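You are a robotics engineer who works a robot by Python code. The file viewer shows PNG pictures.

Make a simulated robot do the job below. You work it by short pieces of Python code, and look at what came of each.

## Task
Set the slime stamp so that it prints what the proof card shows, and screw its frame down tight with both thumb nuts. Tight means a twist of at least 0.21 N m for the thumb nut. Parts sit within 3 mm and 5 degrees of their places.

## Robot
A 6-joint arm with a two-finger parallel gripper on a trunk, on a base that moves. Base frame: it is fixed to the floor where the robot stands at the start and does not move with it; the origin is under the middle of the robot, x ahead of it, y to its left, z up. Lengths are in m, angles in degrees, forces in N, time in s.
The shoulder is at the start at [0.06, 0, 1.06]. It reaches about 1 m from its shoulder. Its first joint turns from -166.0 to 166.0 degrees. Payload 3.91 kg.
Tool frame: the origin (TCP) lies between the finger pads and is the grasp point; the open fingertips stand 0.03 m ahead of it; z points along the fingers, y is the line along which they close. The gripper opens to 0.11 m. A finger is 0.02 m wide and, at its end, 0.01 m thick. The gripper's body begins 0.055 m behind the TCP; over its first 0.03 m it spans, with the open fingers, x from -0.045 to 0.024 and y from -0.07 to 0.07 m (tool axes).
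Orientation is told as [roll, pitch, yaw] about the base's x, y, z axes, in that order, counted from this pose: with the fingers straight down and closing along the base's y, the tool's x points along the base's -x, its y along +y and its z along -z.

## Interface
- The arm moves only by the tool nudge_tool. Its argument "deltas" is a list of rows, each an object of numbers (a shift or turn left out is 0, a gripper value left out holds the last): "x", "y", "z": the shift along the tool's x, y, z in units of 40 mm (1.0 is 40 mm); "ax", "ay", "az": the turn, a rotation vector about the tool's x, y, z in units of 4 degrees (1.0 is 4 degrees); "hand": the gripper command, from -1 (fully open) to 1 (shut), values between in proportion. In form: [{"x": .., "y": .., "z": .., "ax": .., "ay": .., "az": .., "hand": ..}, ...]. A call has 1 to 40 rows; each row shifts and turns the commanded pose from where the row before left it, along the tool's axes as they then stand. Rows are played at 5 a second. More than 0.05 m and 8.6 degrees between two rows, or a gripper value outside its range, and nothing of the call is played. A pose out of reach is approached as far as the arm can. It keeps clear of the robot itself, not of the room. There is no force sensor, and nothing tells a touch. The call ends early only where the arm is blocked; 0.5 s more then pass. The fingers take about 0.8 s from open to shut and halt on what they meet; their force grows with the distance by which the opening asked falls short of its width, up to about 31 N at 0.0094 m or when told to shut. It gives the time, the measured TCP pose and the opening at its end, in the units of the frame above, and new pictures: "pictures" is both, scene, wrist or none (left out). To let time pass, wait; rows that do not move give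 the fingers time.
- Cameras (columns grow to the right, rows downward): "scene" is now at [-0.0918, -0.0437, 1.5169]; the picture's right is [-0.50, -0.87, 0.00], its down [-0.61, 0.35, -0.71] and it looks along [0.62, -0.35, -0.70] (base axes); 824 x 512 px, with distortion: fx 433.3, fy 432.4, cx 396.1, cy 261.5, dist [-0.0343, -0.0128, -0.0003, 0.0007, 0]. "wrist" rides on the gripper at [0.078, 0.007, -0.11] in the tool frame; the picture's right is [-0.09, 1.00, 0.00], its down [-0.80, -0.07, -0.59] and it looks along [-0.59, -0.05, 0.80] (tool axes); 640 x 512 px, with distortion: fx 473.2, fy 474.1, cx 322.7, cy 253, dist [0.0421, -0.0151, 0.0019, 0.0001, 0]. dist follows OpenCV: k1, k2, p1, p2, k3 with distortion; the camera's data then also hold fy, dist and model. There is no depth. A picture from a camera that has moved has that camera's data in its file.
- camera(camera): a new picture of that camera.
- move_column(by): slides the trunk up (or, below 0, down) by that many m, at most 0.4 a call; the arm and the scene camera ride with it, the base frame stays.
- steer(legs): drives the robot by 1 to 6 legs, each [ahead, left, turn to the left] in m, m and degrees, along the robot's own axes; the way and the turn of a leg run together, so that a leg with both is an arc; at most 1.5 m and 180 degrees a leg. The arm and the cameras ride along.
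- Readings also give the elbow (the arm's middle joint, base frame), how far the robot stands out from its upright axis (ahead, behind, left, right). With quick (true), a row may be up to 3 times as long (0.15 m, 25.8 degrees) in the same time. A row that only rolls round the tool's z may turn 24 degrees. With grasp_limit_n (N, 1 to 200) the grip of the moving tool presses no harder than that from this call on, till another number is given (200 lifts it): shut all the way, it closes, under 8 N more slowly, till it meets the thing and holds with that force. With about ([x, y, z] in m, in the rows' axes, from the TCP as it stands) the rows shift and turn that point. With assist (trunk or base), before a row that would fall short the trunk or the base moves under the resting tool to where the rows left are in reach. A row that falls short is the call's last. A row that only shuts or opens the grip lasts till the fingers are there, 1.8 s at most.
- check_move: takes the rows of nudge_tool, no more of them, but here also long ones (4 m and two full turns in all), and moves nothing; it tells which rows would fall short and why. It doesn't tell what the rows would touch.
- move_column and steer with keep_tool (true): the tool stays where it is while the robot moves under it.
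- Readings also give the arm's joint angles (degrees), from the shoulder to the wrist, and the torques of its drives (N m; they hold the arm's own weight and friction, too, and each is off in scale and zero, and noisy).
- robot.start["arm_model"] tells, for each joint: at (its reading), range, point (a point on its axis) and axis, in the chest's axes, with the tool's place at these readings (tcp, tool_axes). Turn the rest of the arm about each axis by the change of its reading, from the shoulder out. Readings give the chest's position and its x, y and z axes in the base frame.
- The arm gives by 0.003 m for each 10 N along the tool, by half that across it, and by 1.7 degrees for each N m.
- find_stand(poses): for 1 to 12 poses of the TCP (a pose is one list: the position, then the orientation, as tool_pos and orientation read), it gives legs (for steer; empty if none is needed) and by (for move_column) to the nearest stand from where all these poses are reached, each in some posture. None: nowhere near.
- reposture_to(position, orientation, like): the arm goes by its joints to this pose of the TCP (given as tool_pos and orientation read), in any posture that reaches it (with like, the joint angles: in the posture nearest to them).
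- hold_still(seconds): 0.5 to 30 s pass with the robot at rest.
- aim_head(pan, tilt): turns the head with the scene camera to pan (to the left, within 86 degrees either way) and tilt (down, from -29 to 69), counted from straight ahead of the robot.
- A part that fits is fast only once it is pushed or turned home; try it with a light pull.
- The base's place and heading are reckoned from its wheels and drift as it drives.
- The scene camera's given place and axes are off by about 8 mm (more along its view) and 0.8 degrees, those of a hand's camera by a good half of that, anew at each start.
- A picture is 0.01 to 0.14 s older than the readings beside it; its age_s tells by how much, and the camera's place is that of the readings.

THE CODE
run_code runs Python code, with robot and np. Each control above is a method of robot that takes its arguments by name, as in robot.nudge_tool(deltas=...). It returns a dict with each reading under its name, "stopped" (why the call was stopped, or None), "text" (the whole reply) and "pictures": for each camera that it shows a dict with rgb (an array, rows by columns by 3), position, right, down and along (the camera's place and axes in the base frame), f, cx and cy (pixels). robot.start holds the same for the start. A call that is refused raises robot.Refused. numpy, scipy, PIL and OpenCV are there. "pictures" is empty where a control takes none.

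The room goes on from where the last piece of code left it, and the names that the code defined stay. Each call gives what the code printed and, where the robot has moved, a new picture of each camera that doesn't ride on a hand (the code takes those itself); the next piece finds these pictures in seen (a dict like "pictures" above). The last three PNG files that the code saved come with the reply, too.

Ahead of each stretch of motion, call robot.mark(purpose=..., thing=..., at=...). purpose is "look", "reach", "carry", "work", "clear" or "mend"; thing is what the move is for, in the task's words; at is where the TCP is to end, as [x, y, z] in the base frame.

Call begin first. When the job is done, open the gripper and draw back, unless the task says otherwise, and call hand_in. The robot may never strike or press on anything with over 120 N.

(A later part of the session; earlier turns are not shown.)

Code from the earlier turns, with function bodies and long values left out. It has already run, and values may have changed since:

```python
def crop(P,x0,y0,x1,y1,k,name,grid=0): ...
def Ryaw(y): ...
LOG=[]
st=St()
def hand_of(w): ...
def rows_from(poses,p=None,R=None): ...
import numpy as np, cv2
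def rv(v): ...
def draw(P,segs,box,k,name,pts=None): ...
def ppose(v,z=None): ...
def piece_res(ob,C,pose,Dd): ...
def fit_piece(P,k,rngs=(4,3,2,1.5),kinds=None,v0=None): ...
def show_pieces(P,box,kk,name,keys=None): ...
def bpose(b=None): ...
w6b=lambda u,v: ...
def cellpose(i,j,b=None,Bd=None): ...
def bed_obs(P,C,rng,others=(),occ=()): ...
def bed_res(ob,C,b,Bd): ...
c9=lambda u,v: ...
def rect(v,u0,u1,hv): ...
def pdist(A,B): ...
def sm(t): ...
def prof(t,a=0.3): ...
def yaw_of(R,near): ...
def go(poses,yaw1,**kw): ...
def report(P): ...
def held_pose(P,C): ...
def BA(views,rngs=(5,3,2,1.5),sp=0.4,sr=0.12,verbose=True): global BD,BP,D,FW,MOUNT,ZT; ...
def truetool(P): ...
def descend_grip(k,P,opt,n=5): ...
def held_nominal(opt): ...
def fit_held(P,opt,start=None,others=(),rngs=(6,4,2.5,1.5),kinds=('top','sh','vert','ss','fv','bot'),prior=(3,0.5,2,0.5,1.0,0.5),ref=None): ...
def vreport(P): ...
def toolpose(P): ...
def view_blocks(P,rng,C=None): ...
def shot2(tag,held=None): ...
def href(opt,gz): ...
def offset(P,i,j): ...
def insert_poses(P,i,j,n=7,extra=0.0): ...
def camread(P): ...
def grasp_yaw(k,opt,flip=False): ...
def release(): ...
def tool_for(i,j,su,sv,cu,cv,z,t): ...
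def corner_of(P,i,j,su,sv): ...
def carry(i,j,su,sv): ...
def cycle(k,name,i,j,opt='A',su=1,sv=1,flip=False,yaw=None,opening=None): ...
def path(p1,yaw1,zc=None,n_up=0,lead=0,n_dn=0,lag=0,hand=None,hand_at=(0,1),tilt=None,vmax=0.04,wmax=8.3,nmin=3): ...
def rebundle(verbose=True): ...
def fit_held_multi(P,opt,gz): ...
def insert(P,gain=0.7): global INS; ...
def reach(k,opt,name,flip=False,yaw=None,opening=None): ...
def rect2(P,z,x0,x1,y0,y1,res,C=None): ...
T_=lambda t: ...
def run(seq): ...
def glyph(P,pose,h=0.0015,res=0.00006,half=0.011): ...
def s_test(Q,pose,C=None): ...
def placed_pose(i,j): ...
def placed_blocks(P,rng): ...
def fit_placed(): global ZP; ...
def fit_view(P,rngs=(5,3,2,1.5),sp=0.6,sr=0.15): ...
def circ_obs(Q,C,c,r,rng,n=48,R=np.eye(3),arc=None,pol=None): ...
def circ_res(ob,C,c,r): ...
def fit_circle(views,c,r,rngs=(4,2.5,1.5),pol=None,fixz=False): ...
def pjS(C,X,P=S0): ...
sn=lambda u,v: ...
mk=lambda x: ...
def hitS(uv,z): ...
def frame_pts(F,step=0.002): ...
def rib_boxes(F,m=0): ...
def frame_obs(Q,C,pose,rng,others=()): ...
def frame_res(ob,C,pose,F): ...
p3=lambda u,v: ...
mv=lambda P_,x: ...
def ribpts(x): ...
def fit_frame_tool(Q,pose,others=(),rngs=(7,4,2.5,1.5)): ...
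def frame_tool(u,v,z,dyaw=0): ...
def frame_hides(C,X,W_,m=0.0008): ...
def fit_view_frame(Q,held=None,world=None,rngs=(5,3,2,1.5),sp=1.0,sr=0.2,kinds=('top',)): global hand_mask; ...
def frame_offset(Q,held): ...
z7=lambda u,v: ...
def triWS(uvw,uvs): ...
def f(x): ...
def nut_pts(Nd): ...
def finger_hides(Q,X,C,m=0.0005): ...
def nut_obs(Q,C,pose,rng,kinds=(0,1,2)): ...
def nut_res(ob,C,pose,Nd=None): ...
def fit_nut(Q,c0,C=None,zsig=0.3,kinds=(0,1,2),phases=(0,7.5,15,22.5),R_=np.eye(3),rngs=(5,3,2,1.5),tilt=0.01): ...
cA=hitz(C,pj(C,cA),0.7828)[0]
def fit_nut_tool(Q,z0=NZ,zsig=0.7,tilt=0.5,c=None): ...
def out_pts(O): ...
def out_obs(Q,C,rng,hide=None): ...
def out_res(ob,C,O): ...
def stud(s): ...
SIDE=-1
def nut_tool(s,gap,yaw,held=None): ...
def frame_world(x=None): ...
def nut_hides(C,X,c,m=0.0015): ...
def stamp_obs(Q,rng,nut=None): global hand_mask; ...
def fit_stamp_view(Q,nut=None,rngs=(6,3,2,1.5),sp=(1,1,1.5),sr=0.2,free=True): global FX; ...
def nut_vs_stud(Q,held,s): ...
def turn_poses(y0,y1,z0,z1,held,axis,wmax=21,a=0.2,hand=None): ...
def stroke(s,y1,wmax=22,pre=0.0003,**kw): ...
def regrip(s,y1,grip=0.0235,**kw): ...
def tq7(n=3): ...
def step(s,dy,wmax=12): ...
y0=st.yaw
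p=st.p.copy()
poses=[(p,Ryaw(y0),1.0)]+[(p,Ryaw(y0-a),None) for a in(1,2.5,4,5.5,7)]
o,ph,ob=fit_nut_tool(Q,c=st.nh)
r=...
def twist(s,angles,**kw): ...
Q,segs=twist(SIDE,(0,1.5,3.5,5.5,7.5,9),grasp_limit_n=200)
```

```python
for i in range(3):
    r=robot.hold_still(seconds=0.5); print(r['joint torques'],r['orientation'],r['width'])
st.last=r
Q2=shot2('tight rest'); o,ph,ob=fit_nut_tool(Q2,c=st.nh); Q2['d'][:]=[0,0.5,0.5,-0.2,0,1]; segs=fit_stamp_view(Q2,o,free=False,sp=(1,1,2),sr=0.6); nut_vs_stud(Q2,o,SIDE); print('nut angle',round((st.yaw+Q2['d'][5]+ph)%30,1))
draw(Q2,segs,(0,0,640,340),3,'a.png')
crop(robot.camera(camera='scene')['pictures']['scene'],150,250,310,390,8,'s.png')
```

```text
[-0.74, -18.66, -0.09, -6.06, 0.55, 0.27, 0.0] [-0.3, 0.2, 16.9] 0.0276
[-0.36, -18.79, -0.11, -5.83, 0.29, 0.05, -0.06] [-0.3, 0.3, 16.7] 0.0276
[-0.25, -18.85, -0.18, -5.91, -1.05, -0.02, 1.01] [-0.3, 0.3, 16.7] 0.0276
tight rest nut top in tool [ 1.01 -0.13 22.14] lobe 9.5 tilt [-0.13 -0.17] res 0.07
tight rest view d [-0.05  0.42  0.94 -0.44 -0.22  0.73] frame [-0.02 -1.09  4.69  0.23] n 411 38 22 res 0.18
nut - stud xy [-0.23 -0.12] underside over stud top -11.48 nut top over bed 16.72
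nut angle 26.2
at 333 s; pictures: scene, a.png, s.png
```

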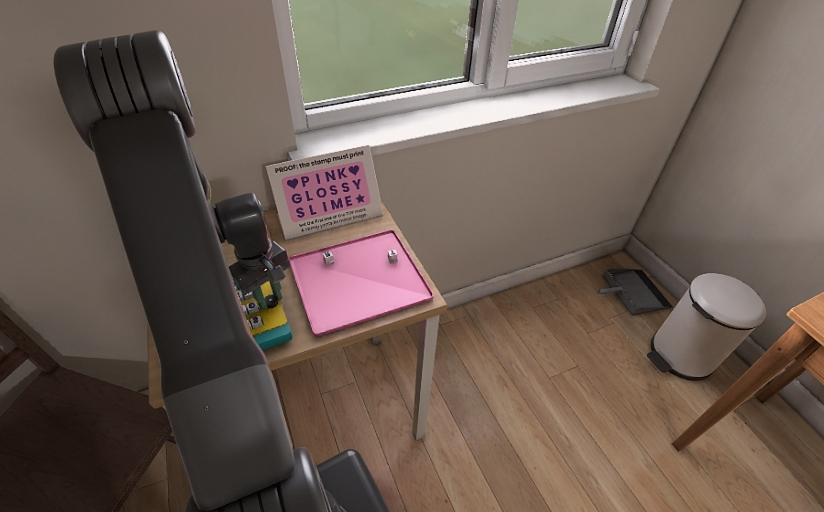

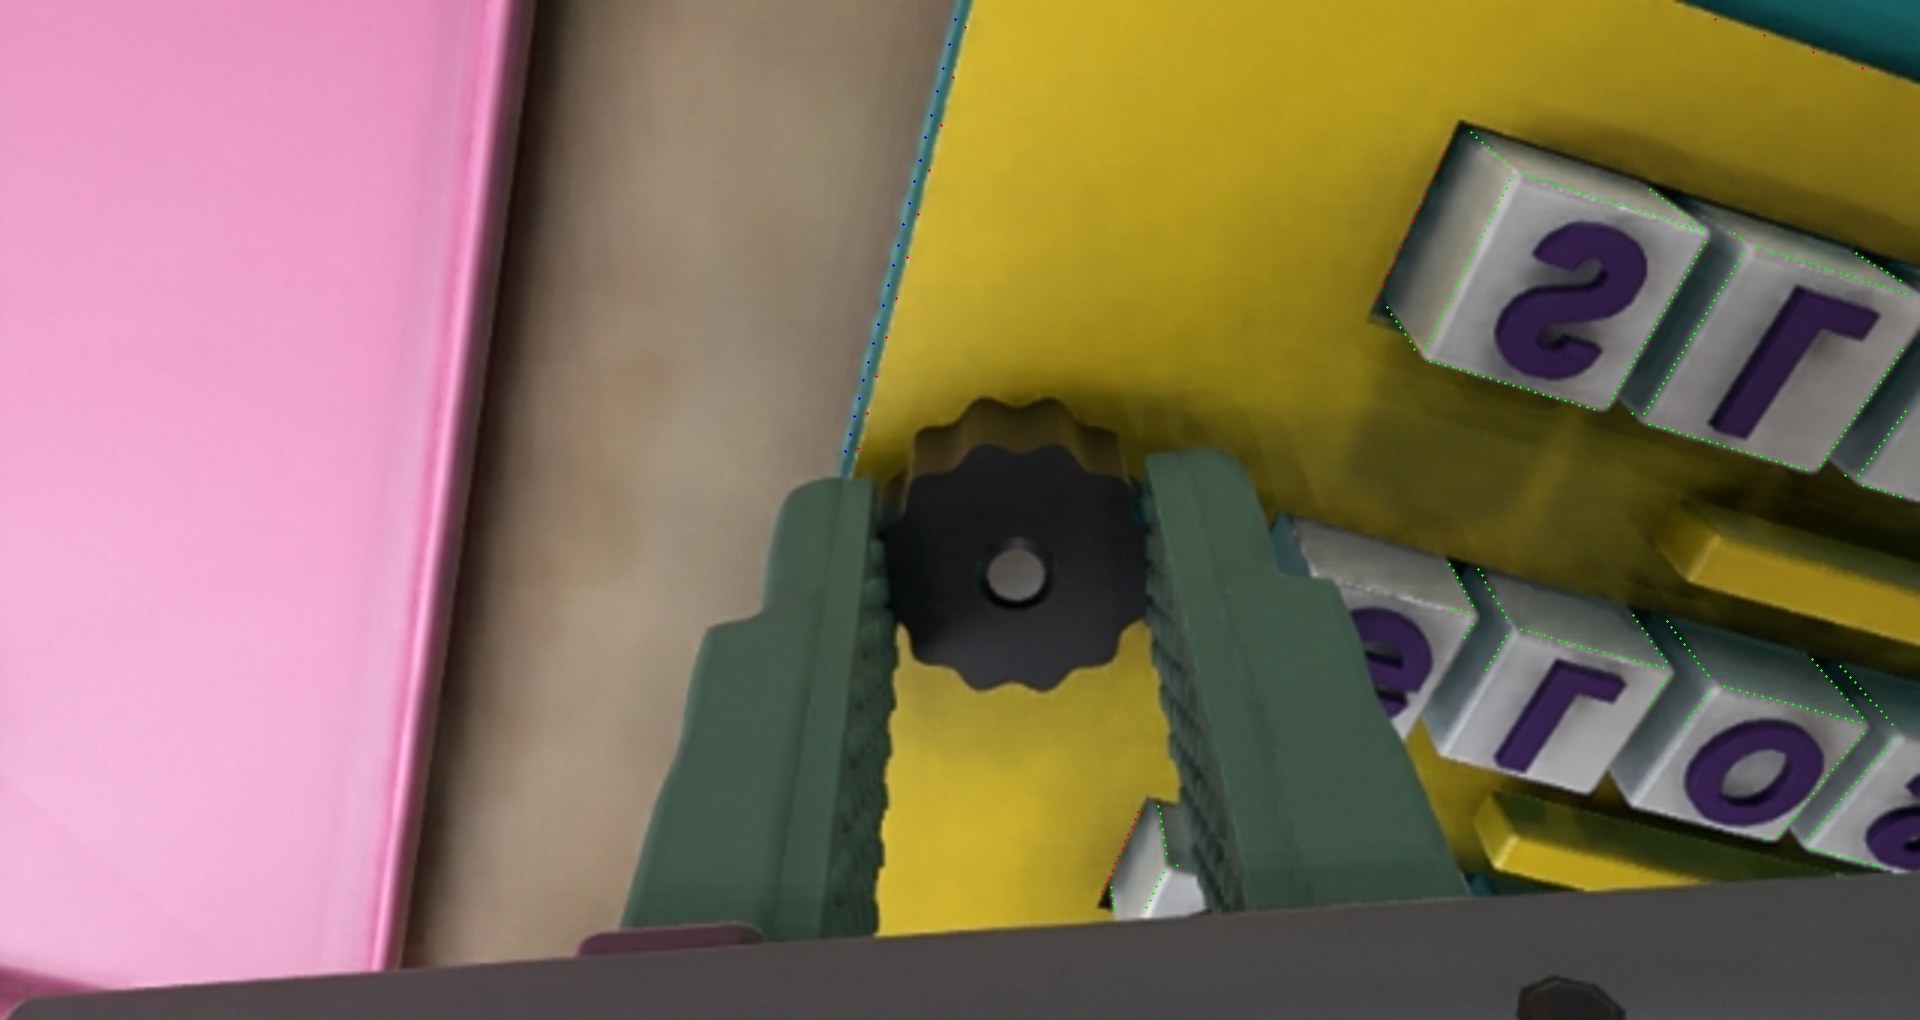

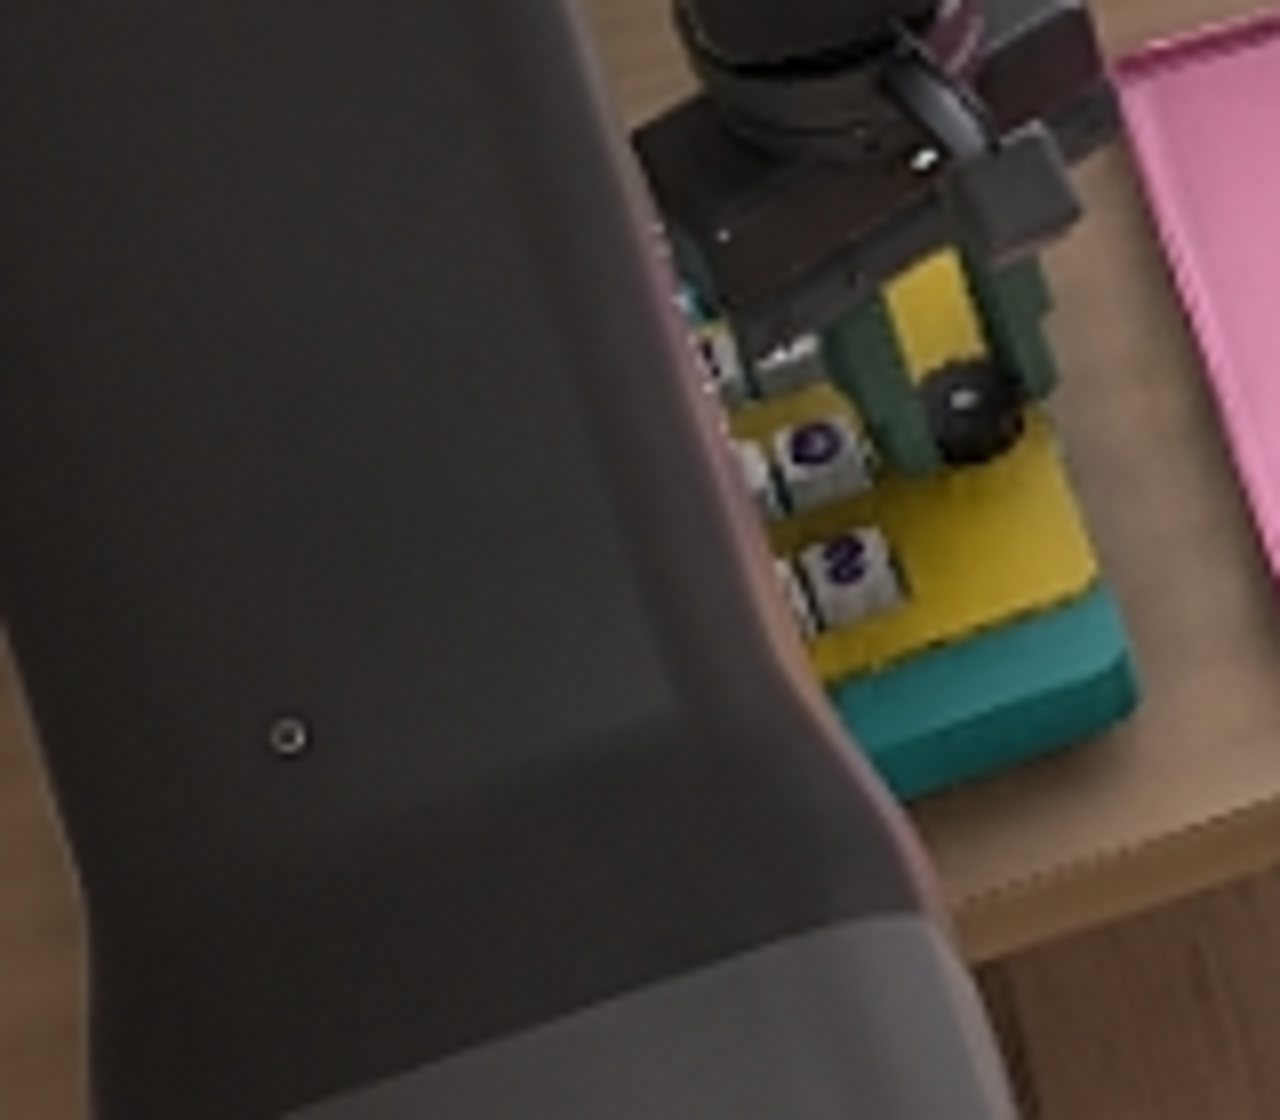

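```python
v=[]
for i in range(10):
    r=robot.hold_still(seconds=0.5); v.append(r['joint torques'][6]); print(r['joint torques'][6],r['orientation'][2],r['joint angles'][6],r['joint angles'][0],end=' | ')
st.last=r; print('\nmean',np.mean(v))
Q2=shot2('tight rest2'); o,ph,ob=fit_nut_tool(Q2,c=st.nh); Q2['d'][:]=[0,0.5,0.9,-0.4,-0.2,0.6]; segs=fit_stamp_view(Q2,o,free=False,sp=(1,1,2),sr=0.6); print('nut angle',round((st.yaw+Q2['d'][5]+ph)%30,1))
for (cp,cR,rr) in LOG[-17:]:
    y=yaw_of(cR,rr['orientation'][2]); print(round(y,1),'joint lag',round(-rr['joint angles'][0]-rr['joint angles'][6]-y,2),'read lag',round(rr['orientation'][2]-y,2),'t7',rr['joint torques'][6],rr['width'])
```

```text
0.77 16.6 -21.3 5.1 | -0.04 16.6 -21.2 5.1 | -0.19 16.6 -21.3 5.1 | -0.1 16.6 -21.2 5.1 | 0.48 16.6 -21.3 5.1 | 0.87 16.6 -21.3 5.1 | 0.59 16.6 -21.2 5.1 | 0.29 16.6 -21.2 5.1 | 0.08 16.6 -21.2 5.1 | -0.35 16.6 -21.2 5.1 | 
mean 0.24
tight rest2 nut top in tool [ 0.98 -0.13 22.17] lobe 9.3 tilt [-0.15 -0.15] res 0.07
tight rest2 view d [-0.03  0.43  0.97 -0.44 -0.2   0.67] frame [-0.02 -1.09  4.69  0.23] n 409 38 22 res 0.19
nut angle 26.0
160.0 joint lag -0.3 read lag -0.3 t7 0.03 0.0292
160.0 joint lag -0.4 read lag -0.3 t7 -0.06 0.0292
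-140.0 joint lag 0.0 read lag -0.1 t7 -0.01 0.0292
130.0 joint lag -0.2 read lag -0.0 t7 0.02 0.0292
-140.0 joint lag 0.1 read lag 0.0 t7 -0.04 0.0292
130.0 joint lag -0.4 read lag -0.0 t7 0.03 0.0292
-140.0 joint lag 0.4 read lag 0.3 t7 0.02 0.0292
130.0 joint lag -0.2 read lag 0.1 t7 -0.02 0.0292
-140.0 joint lag -0.1 read lag 0.0 t7 -0.09 0.0291
130.0 joint lag 0.1 read lag 0.1 t7 0.02 0.0292
-140.0 joint lag -0.3 read lag 0.1 t7 -0.01 0.0292
130.0 joint lag 0.3 read lag 0.3 t7 0.01 0.0291
70.0 joint lag 0.1 read lag 0.6 t7 0.06 0.0287
40.0 joint lag 0.0 read lag -0.1 t7 0.0 0.0288
32.0 joint lag -0.1 read lag 0.2 t7 0.31 0.0275
25.0 joint lag 0.5 read lag 1.1 t7 0.23 0.0276
16.0 joint lag 0.9 read lag 1.4 t7 0.99 0.0275
at 338 s; pictures: scene
```

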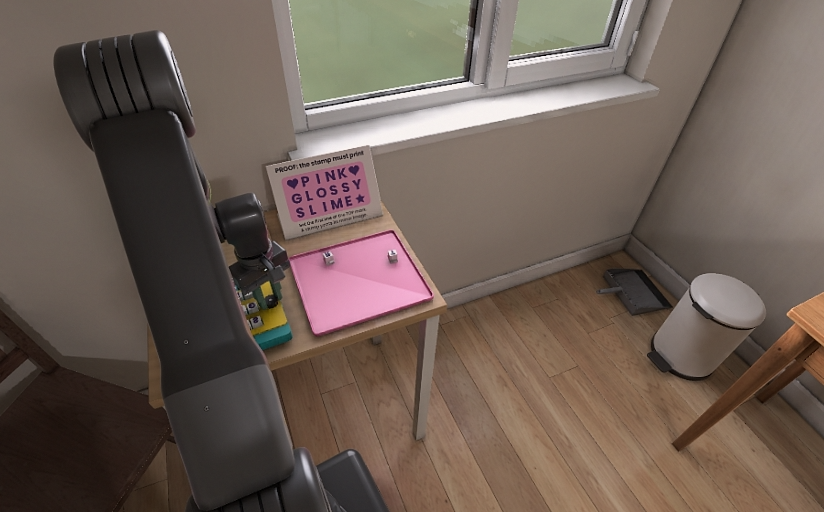

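```python
st.ph=ph
Q,segs=twist(SIDE,(1.5,4,6.5,9,11,12))
v=[]
for i in range(5):
    r=robot.hold_still(seconds=0.5); v.append(r['joint torques'][6]); print(r['joint torques'][6],r['orientation'][2],r['joint angles'][6],r['width'],end=' | ')
st.last=r; print('\nmean',np.mean(v))
Q2=shot2('tight rest3'); o,ph,ob=fit_nut_tool(Q2,c=st.nh); Q2['d'][:]=[0,0.5,0.9,-0.4,-0.2,0.8]; segs=fit_stamp_view(Q2,o,free=False,sp=(1,1,2),sr=0.6); print('nut angle',round((st.yaw+Q2['d'][5]+ph)%30,1))
draw(Q2,segs,(0,0,640,340),2,'a.png')
```

```text
t 339.2 pos [0.5661, -0.1128, 0.8228] ori [-0.1, 0.5, 5.3] w 0.0282 | err mm [-0.5 -0.5  0.9] deg [-0.14  0.49  1.3 ] stopped None
tighten nut top in tool [ 1.53 -0.12 22.18] lobe 15.3 tilt [-0.11 -0.24] res 0.07
tighten view d [ 0.56  0.23  0.78 -0.3   0.    1.5 ] frame [-0.02 -1.09  4.69  0.23] n 459 23 22 res 0.14
nut - stud xy [-0.28 -0.12] underside over stud top -11.69 nut top over bed 16.51
>> turned 12 slip 6.0 lag 1.5 torques [2.43, -18.88, -0.22, -5.51, -0.28, 0.34, 0.82] nut angle 20.8
0.86 4.9 -9.7 0.0282 | 0.86 4.5 -9.7 0.0282 | -0.04 4.5 -9.6 0.0283 | 0.71 4.4 -9.5 0.0283 | 0.73 4.5 -9.6 0.0283 | 
mean 0.6239999999999999
tight rest3 nut top in tool [ 1.25 -0.09 22.35] lobe 16.0 tilt [-0.02 -0.23] res 0.07
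tight rest3 view d [ 0.15  0.07  0.8  -0.13 -0.1   0.53] frame [-0.02 -1.09  4.69  0.23] n 466 22 21 res 0.15
nut angle 20.5
at 342 s; pictures: scene, a.png
```

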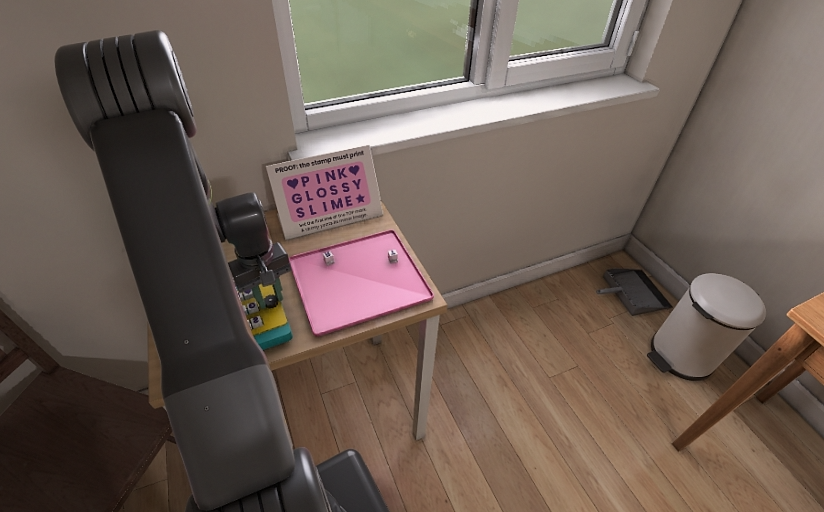

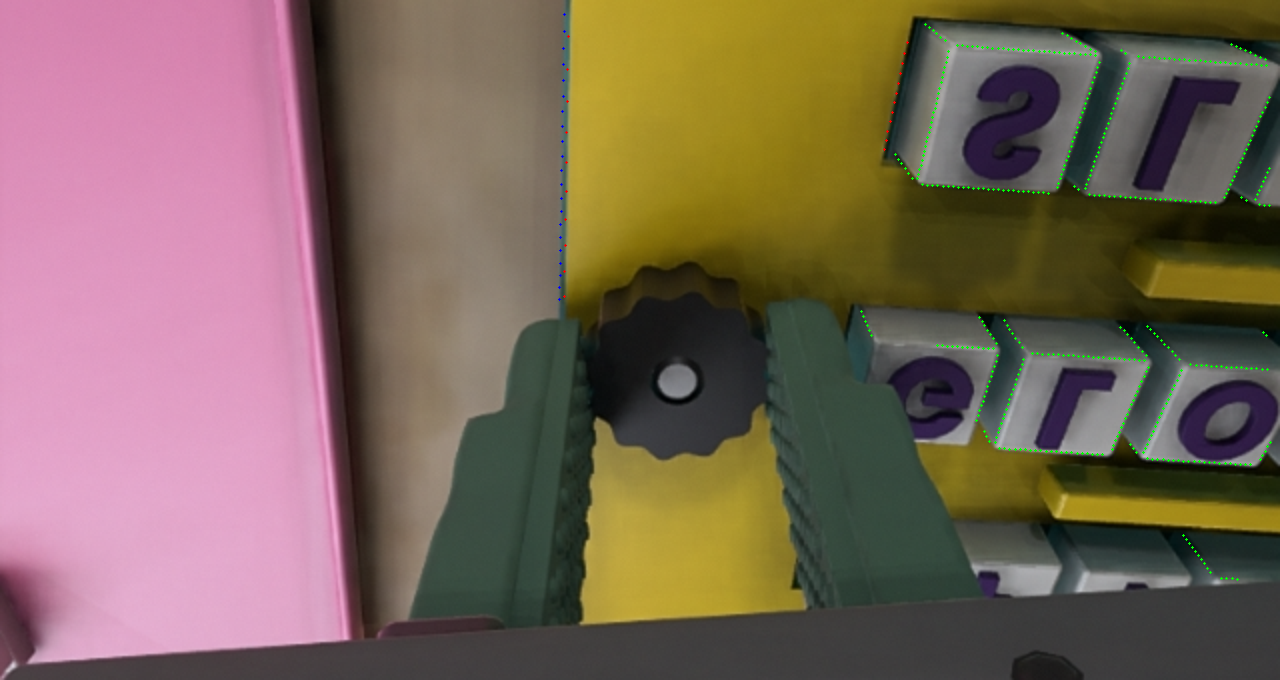

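```python
import inspect
from PIL import Image
Q=shot2('before release'); Image.fromarray(Q['rgb']).save('w.png')
S=robot.camera(camera='scene')['pictures']['scene']; Image.fromarray(S['rgb']).resize((1648,1024),Image.LANCZOS).save('s.png')
for t in ['nutB hover','nutB grip','nutB over stud','nutB on stud']:
    q=T_(t); print(t,q['cp'].round(4),yaw_of(q['cR'],0),q['width'],q['q'],q['d'].round(2))
for l in LOG[-32:-20]: print(l[0].round(4), round(yaw_of(l[1],0),1), l[2]['width'], l[2]['joint angles'])
print(robot.start['arm_model'])
```

```text
nutB hover [ 0.8224 -0.1443  0.8277] 44.0 0.0392 [  5.9  85.3   0.   14.4  -0.2  80.4 -49.9] [0. 0. 0. 0. 0. 0.]
nutB grip [ 0.8217 -0.1424  0.8043] 39.00000000000001 0.0292 [  5.8  87.2   0.   14.1  -0.2  79.  -44.6] [0. 0. 0. 0. 0. 0.]
nutB over stud [ 0.5653 -0.1122  0.8374] 160.0 0.0292 [ 5.300e+00  5.410e+01  0.000e+00  8.610e+01 -1.000e-01  3.990e+01
 -1.649e+02] [-0.73 -0.22  0.12 -0.11  0.09 -0.34]
nutB on stud [ 0.5659 -0.1121  0.8309] 160.0 0.0292 [ 5.200e+00  5.490e+01  0.000e+00  8.600e+01 -1.000e-01  3.930e+01
 -1.648e+02] [-0.6   0.07  0.48 -0.11  0.06 -0.35]
[0.5366 0.0491 0.817 ] -94.7 0.0172 [-13.5, 54.0, 0.0, 92.9, 0.9, 33.1, 107.4]
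[0.5366 0.0491 0.817 ] -94.7 0.0299 [-13.4, 54.2, 0.0, 92.8, 0.9, 33.0, 107.3]
[ 0.8165 -0.032   0.872 ] -97.7 0.0846 [-2.5, 77.8, 0.0, 24.0, -0.2, 78.4, 100.1]
[ 0.8147 -0.032   0.8143] -97.2 0.0737 [-1.4, 81.5, 0.0, 24.8, 4.0, 73.0, 97.5]
[ 0.814  -0.0323  0.8129] -97.2 0.0593 [-1.4, 81.6, 0.0, 24.7, 4.0, 73.0, 97.5]
[ 0.814  -0.0323  0.8409] -97.2 0.0593 [-2.5, 79.6, 0.0, 25.2, -0.1, 75.2, 99.8]
[ 0.5531 -0.0109  0.8412] -4.6 0.0593 [-6.1, 52.1, 0.0, 90.4, 0.3, 37.6, 10.7]
[ 0.5532 -0.0108  0.8305] -4.5 0.0593 [-6.2, 53.3, 0.0, 90.6, 0.0, 36.2, 10.8]
[ 0.5535 -0.0106  0.8176] -4.6 0.0594 [-6.1, 54.6, 0.0, 90.4, 0.2, 34.9, 10.5]
[ 0.5535 -0.0106  0.8176] -4.6 0.0714 [-6.3, 54.7, 0.0, 90.3, 0.0, 34.9, 10.7]
[ 0.8224 -0.1443  0.8277] 44.0 0.0392 [5.9, 85.3, 0.0, 14.4, -0.2, 80.4, -49.9]
[ 0.8217 -0.1424  0.8043] 39.0 0.0292 [5.8, 87.2, 0.0, 14.1, -0.2, 79.0, -44.6]
{'at': [-14.95, 21.69, 0.0, 104.67, -0.01, 53.63, 14.96], 'range': [[-164.0, 164.0], [-84.0, 118.0], [0.0, 0.0], [2.0, 152.0], [-164.0, 164.0], [-115.0, 115.0], [-172.0, 172.0]], 'point': [[0.0594, -0.0002, -0.1798], [0.0593, -0.0002, 0.0002], [0.1053, 0.0121, 0.1201], [0.1677, 0.0287, 0.4183], [0.2288, 0.045, 0.3097], [0.4361, 0.033, 0.1647], [0.4362, 0.033, 0.0947]], 'axis': [[0.0006, 0.0002, -1.0], [-0.258, 0.9662, 0.0], [0.0, 0.0, 0.0], [-0.258, 0.9662, 0.0], [0.7784, 0.2079, -0.5924], [-0.2581, 0.9661, -0.0001], [0.0007, 0.0001, -1.0]], 'slides': [False, False, False, False, False, False, False], 'tcp': [0.4363, 0.033, -0.0403], 'tool_axes': [[-1.0, 0.0, -0.0007], [0.0, 1.0, 0.0001], [0.0007, 0.0001, -1.0]]}
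at 342 s; pictures: w.png, s.png
```

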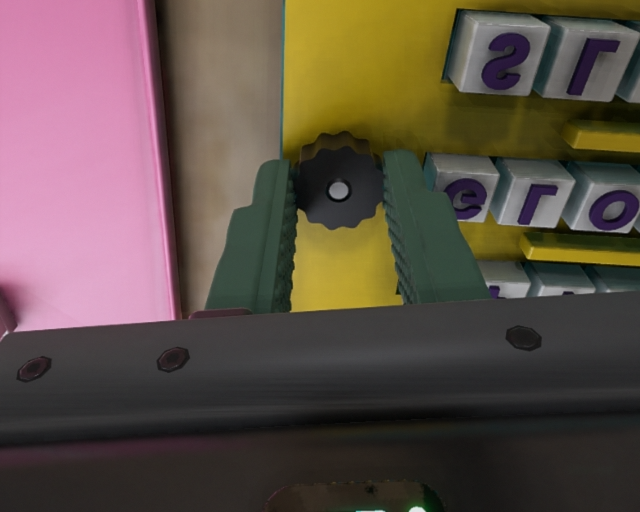

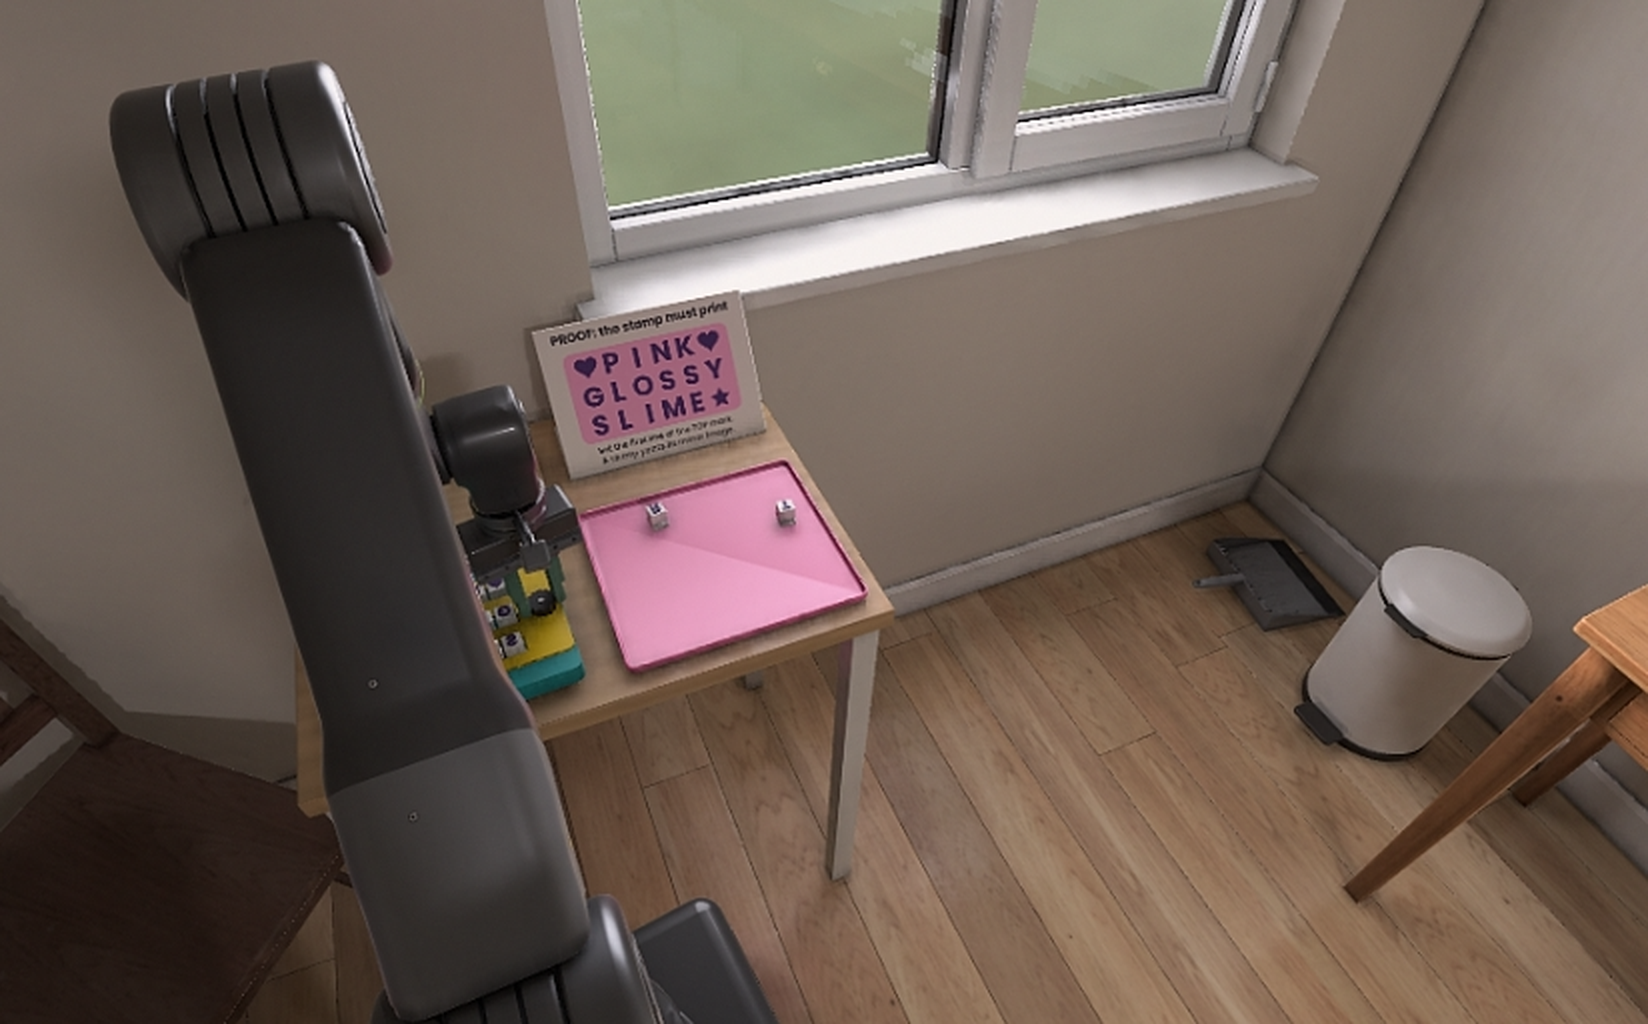

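```python
for t,n in [('nutB hover','a.png'),('nutB grip','b.png')]:
    Image.fromarray(T_(t)['rgb']).resize((1280,1024),Image.LANCZOS).save(n)
Q=T_('nutB hover'); c,ph,e,ob,tl=fit_nut(Q,cA); print(c,ph,e)
Q=T_('nutB grip'); c,ph,e,ob,tl=fit_nut(Q,cA); print(c,ph,e)
```

```text
[ 0.77763511 -0.1394082   0.7827743 ] 3.03834406443782 0.09182125377135147
[ 0.77800939 -0.14003869  0.78289   ] 3.176682037435301 0.10217630535466837
at 342 s; pictures: a.png, b.png
```

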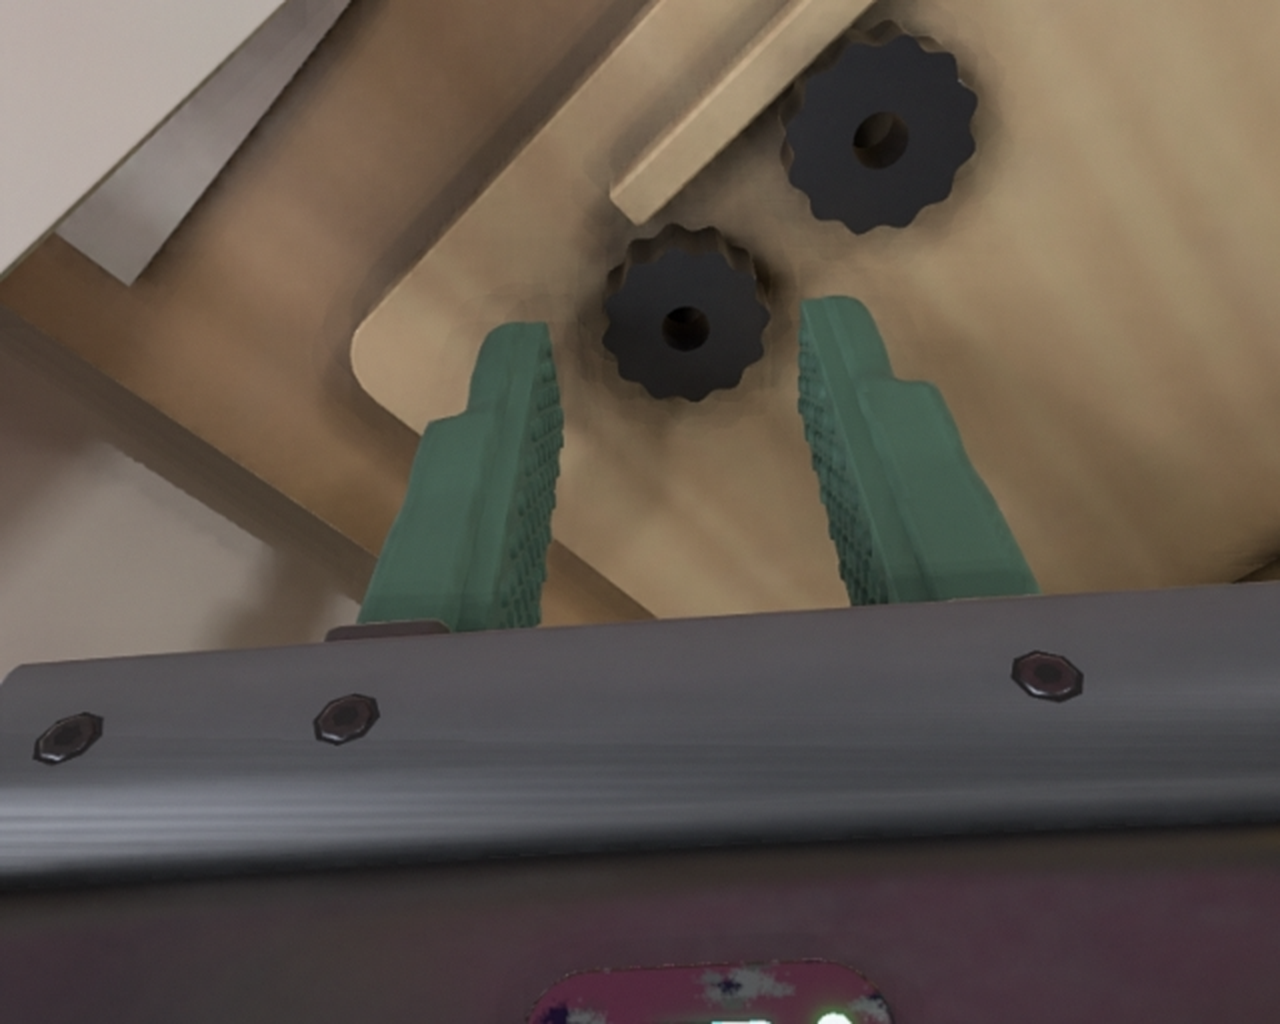

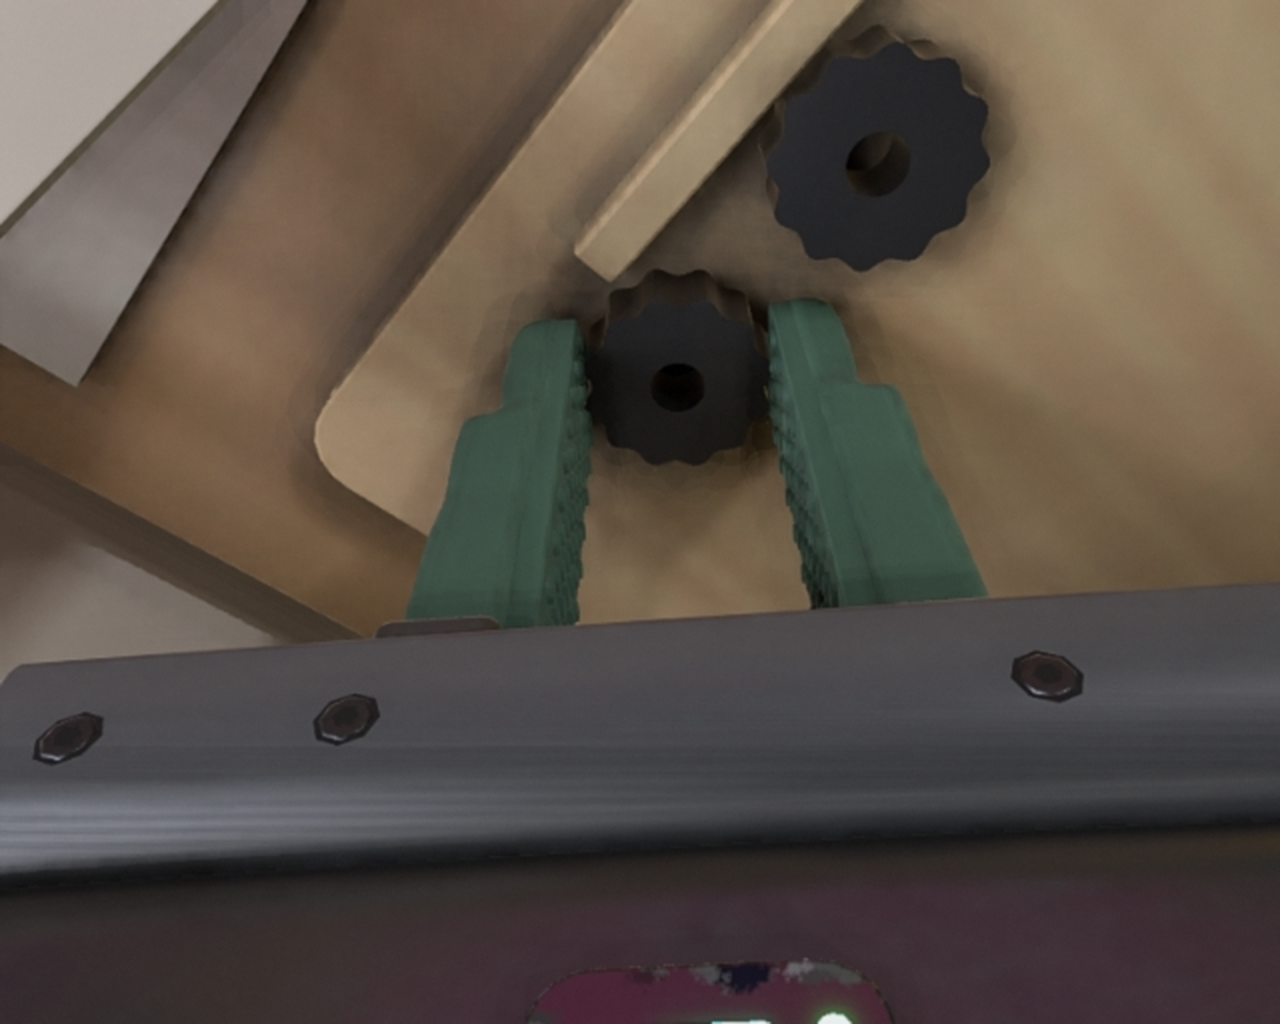

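```python
robot.mark(purpose='clear',thing='thumb nut',at=(st.p+[0,0,0.02]).tolist())
r=go([(st.p.copy(),st.R,hand_of(0.033))],st.yaw)
assert r['width']>0.031
Q=shot2('nutB released')
yA=78.0
pA=np.array([0.7778,-0.1397,0.8043])+[0.0005,0.0002,0]
ph_=pA+[0,0,0.016]
poses=path(ph_,yA,zc=0.858,n_up=6,lead=3,n_dn=6,lag=2,hand=hand_of(0.039),hand_at=(0.3,1))
for p,R,h in poses: print(p.round(4),round(yaw_of(R,40),1),h)
chk=robot.check_move(deltas=rows_from(poses)); print(chk['text'])
Image.fromarray(Q['rgb']).resize((1280,1024),Image.LANCZOS).save('a.png')
if 'short' not in chk['text'].lower() or 'no row' in chk['text'].lower() or 'all' in chk['text'].lower():
    robot.mark(purpose='reach',thing='thumb nut',at=ph_.tolist())
    r=go(poses,yA)
    Q=shot2('nutA hover'); Image.fromarray(Q['rgb']).resize((1280,1024),Image.LANCZOS).save('b.png')
    c,ph,e,ob,tl=fit_nut(Q,cA); print(c,ph,e,tl, camread(Q))
```

```text
t 342.5 pos [0.5658, -0.1127, 0.8232] ori [-0.1, 0.4, 4.1] w 0.0333 | err mm [-0.8 -0.4  1.3] deg [-0.13  0.39  0.1 ] stopped None
[ 0.5666 -0.1123  0.8243] 4.0 None
[ 0.5666 -0.1123  0.8309] 4.0 None
[ 0.5666 -0.1123  0.8399] 4.0 None
[ 0.5678 -0.1125  0.849 ] 4.4 None
[ 0.5754 -0.1135  0.8556] 7.1 None
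[ 0.5919 -0.1156  0.858 ] 12.9 0.2909090909090909
[ 0.6143 -0.1184  0.858 ] 20.7 0.2909090909090909
[ 0.6375 -0.1214  0.858 ] 28.8 0.2909090909090909
[ 0.6608 -0.1244  0.858 ] 36.9 0.2909090909090909
[ 0.6841 -0.1274  0.858 ] 45.1 0.2909090909090909
[ 0.7073 -0.1304  0.858 ] 53.2 0.2909090909090909
[ 0.7306 -0.1334  0.858 ] 61.3 0.2909090909090909
[ 0.753  -0.1362  0.8555] 69.1 0.2909090909090909
[ 0.7695 -0.1384  0.8486] 74.9 0.2909090909090909
[ 0.7771 -0.1393  0.8392] 77.6 0.2909090909090909
[ 0.7783 -0.1395  0.8297] 78.0 0.2909090909090909
[ 0.7783 -0.1395  0.8228] 78.0 0.2909090909090909
[ 0.7783 -0.1395  0.8203] 78.0 0.2909090909090909
every row is in reach
t 346.5 pos [0.7761, -0.1386, 0.8196] ori [0.0, 0.3, 77.9] w 0.0393 | err mm [-2.2  0.9 -0.7] deg [-0.29  0.06 -0.1 ] stopped None
[ 0.77908787 -0.14050774  0.78280792] 2.967639769868056 0.08387673880984622 [ 2.34841318e-05 -2.55985494e-06] [-0.76  0.14  1.22]
at 347 s; pictures: scene, a.png, b.png
```

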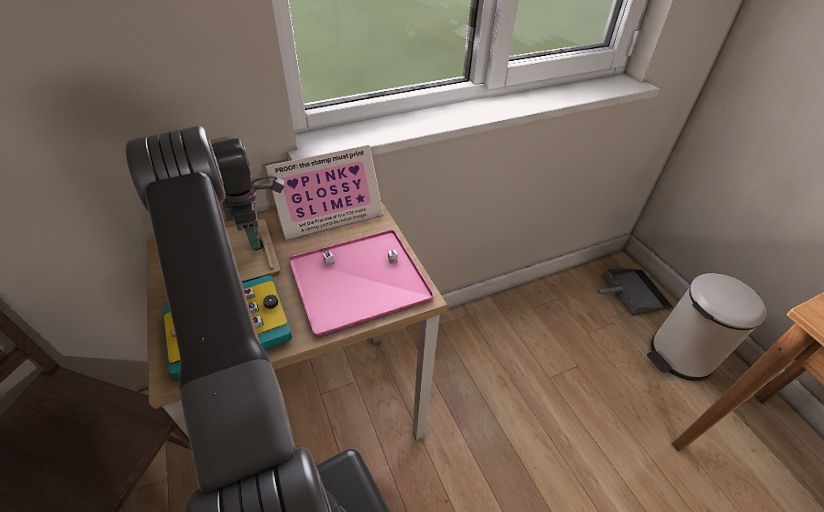

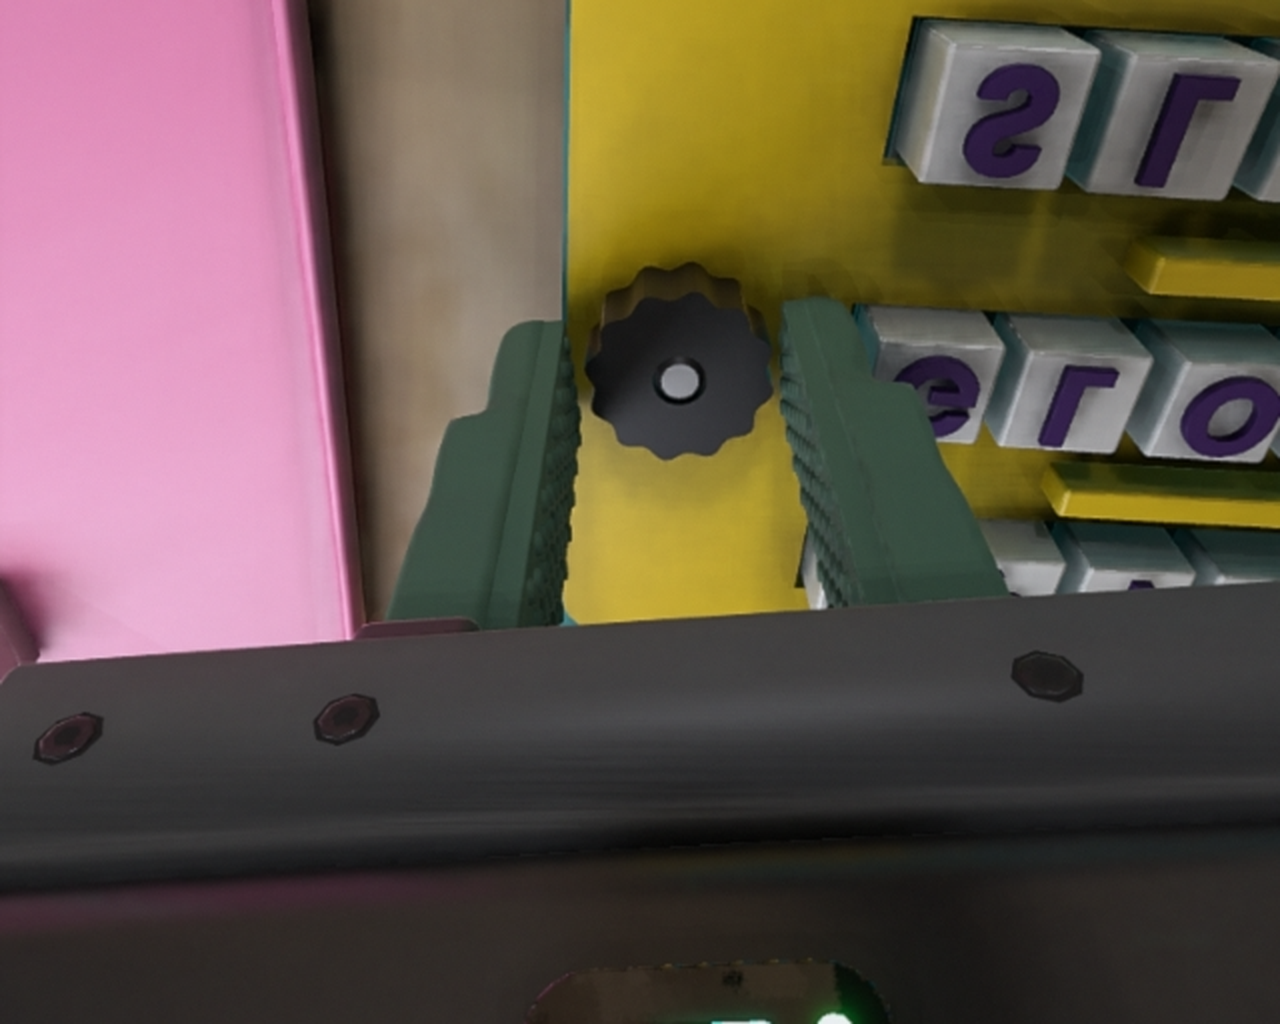

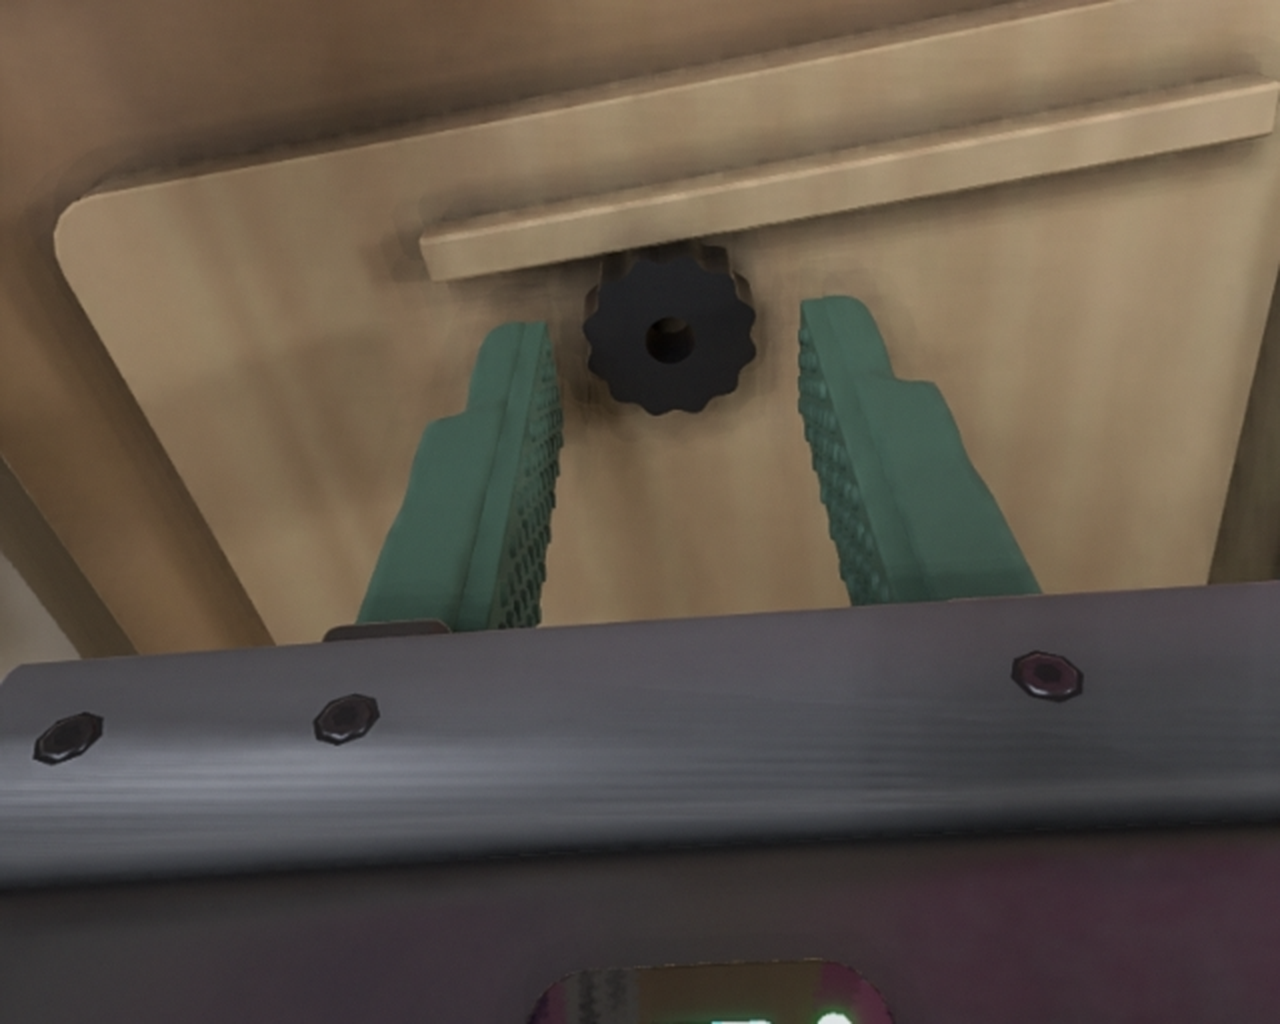

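```python
Q=T_('nutA hover'); o,ph,ob=fit_nut_tool(Q,z0=0.0375,zsig=1.0,tilt=0.2)
print((st.p+st.R@o).round(4))
pg=np.array([0.7790,-0.1402,0.8043]); p0=st.p.copy()
poses=[(p0+(pg-p0)*np.array([sm(i/2.5),sm(i/2.5),sm(i/4)]),Ryaw(78),None) for i in range(1,5)]
poses+=[(pg,Ryaw(78),None),(pg,Ryaw(78),hand_of(0.022))]
robot.mark(purpose='reach',thing='thumb nut',at=pg.tolist())
r=go(poses,78.0)
Q=shot2('nutA grip'); o,ph,ob=fit_nut_tool(Q)
Image.fromarray(Q['rgb']).resize((1280,1024),Image.LANCZOS).save('a.png')
```

```text
nutA hover nut top in tool [ 0.82 -0.98 37.5 ] lobe 15.0 tilt [ 0.   -0.01] res 0.08
[ 0.7791 -0.1405  0.7828]
t 348.8 pos [0.7779, -0.1393, 0.8045] ori [0.3, 0.1, 77.9] w 0.0282 | err mm [-1.1  0.9  0.2] deg [-0.04  0.31 -0.1 ] stopped None
nutA grip nut top in tool [ 0.9  -0.13 21.4 ] lobe 15.7 tilt [ 0.05 -0.01] res 0.08
at 349 s; pictures: scene, a.png
```

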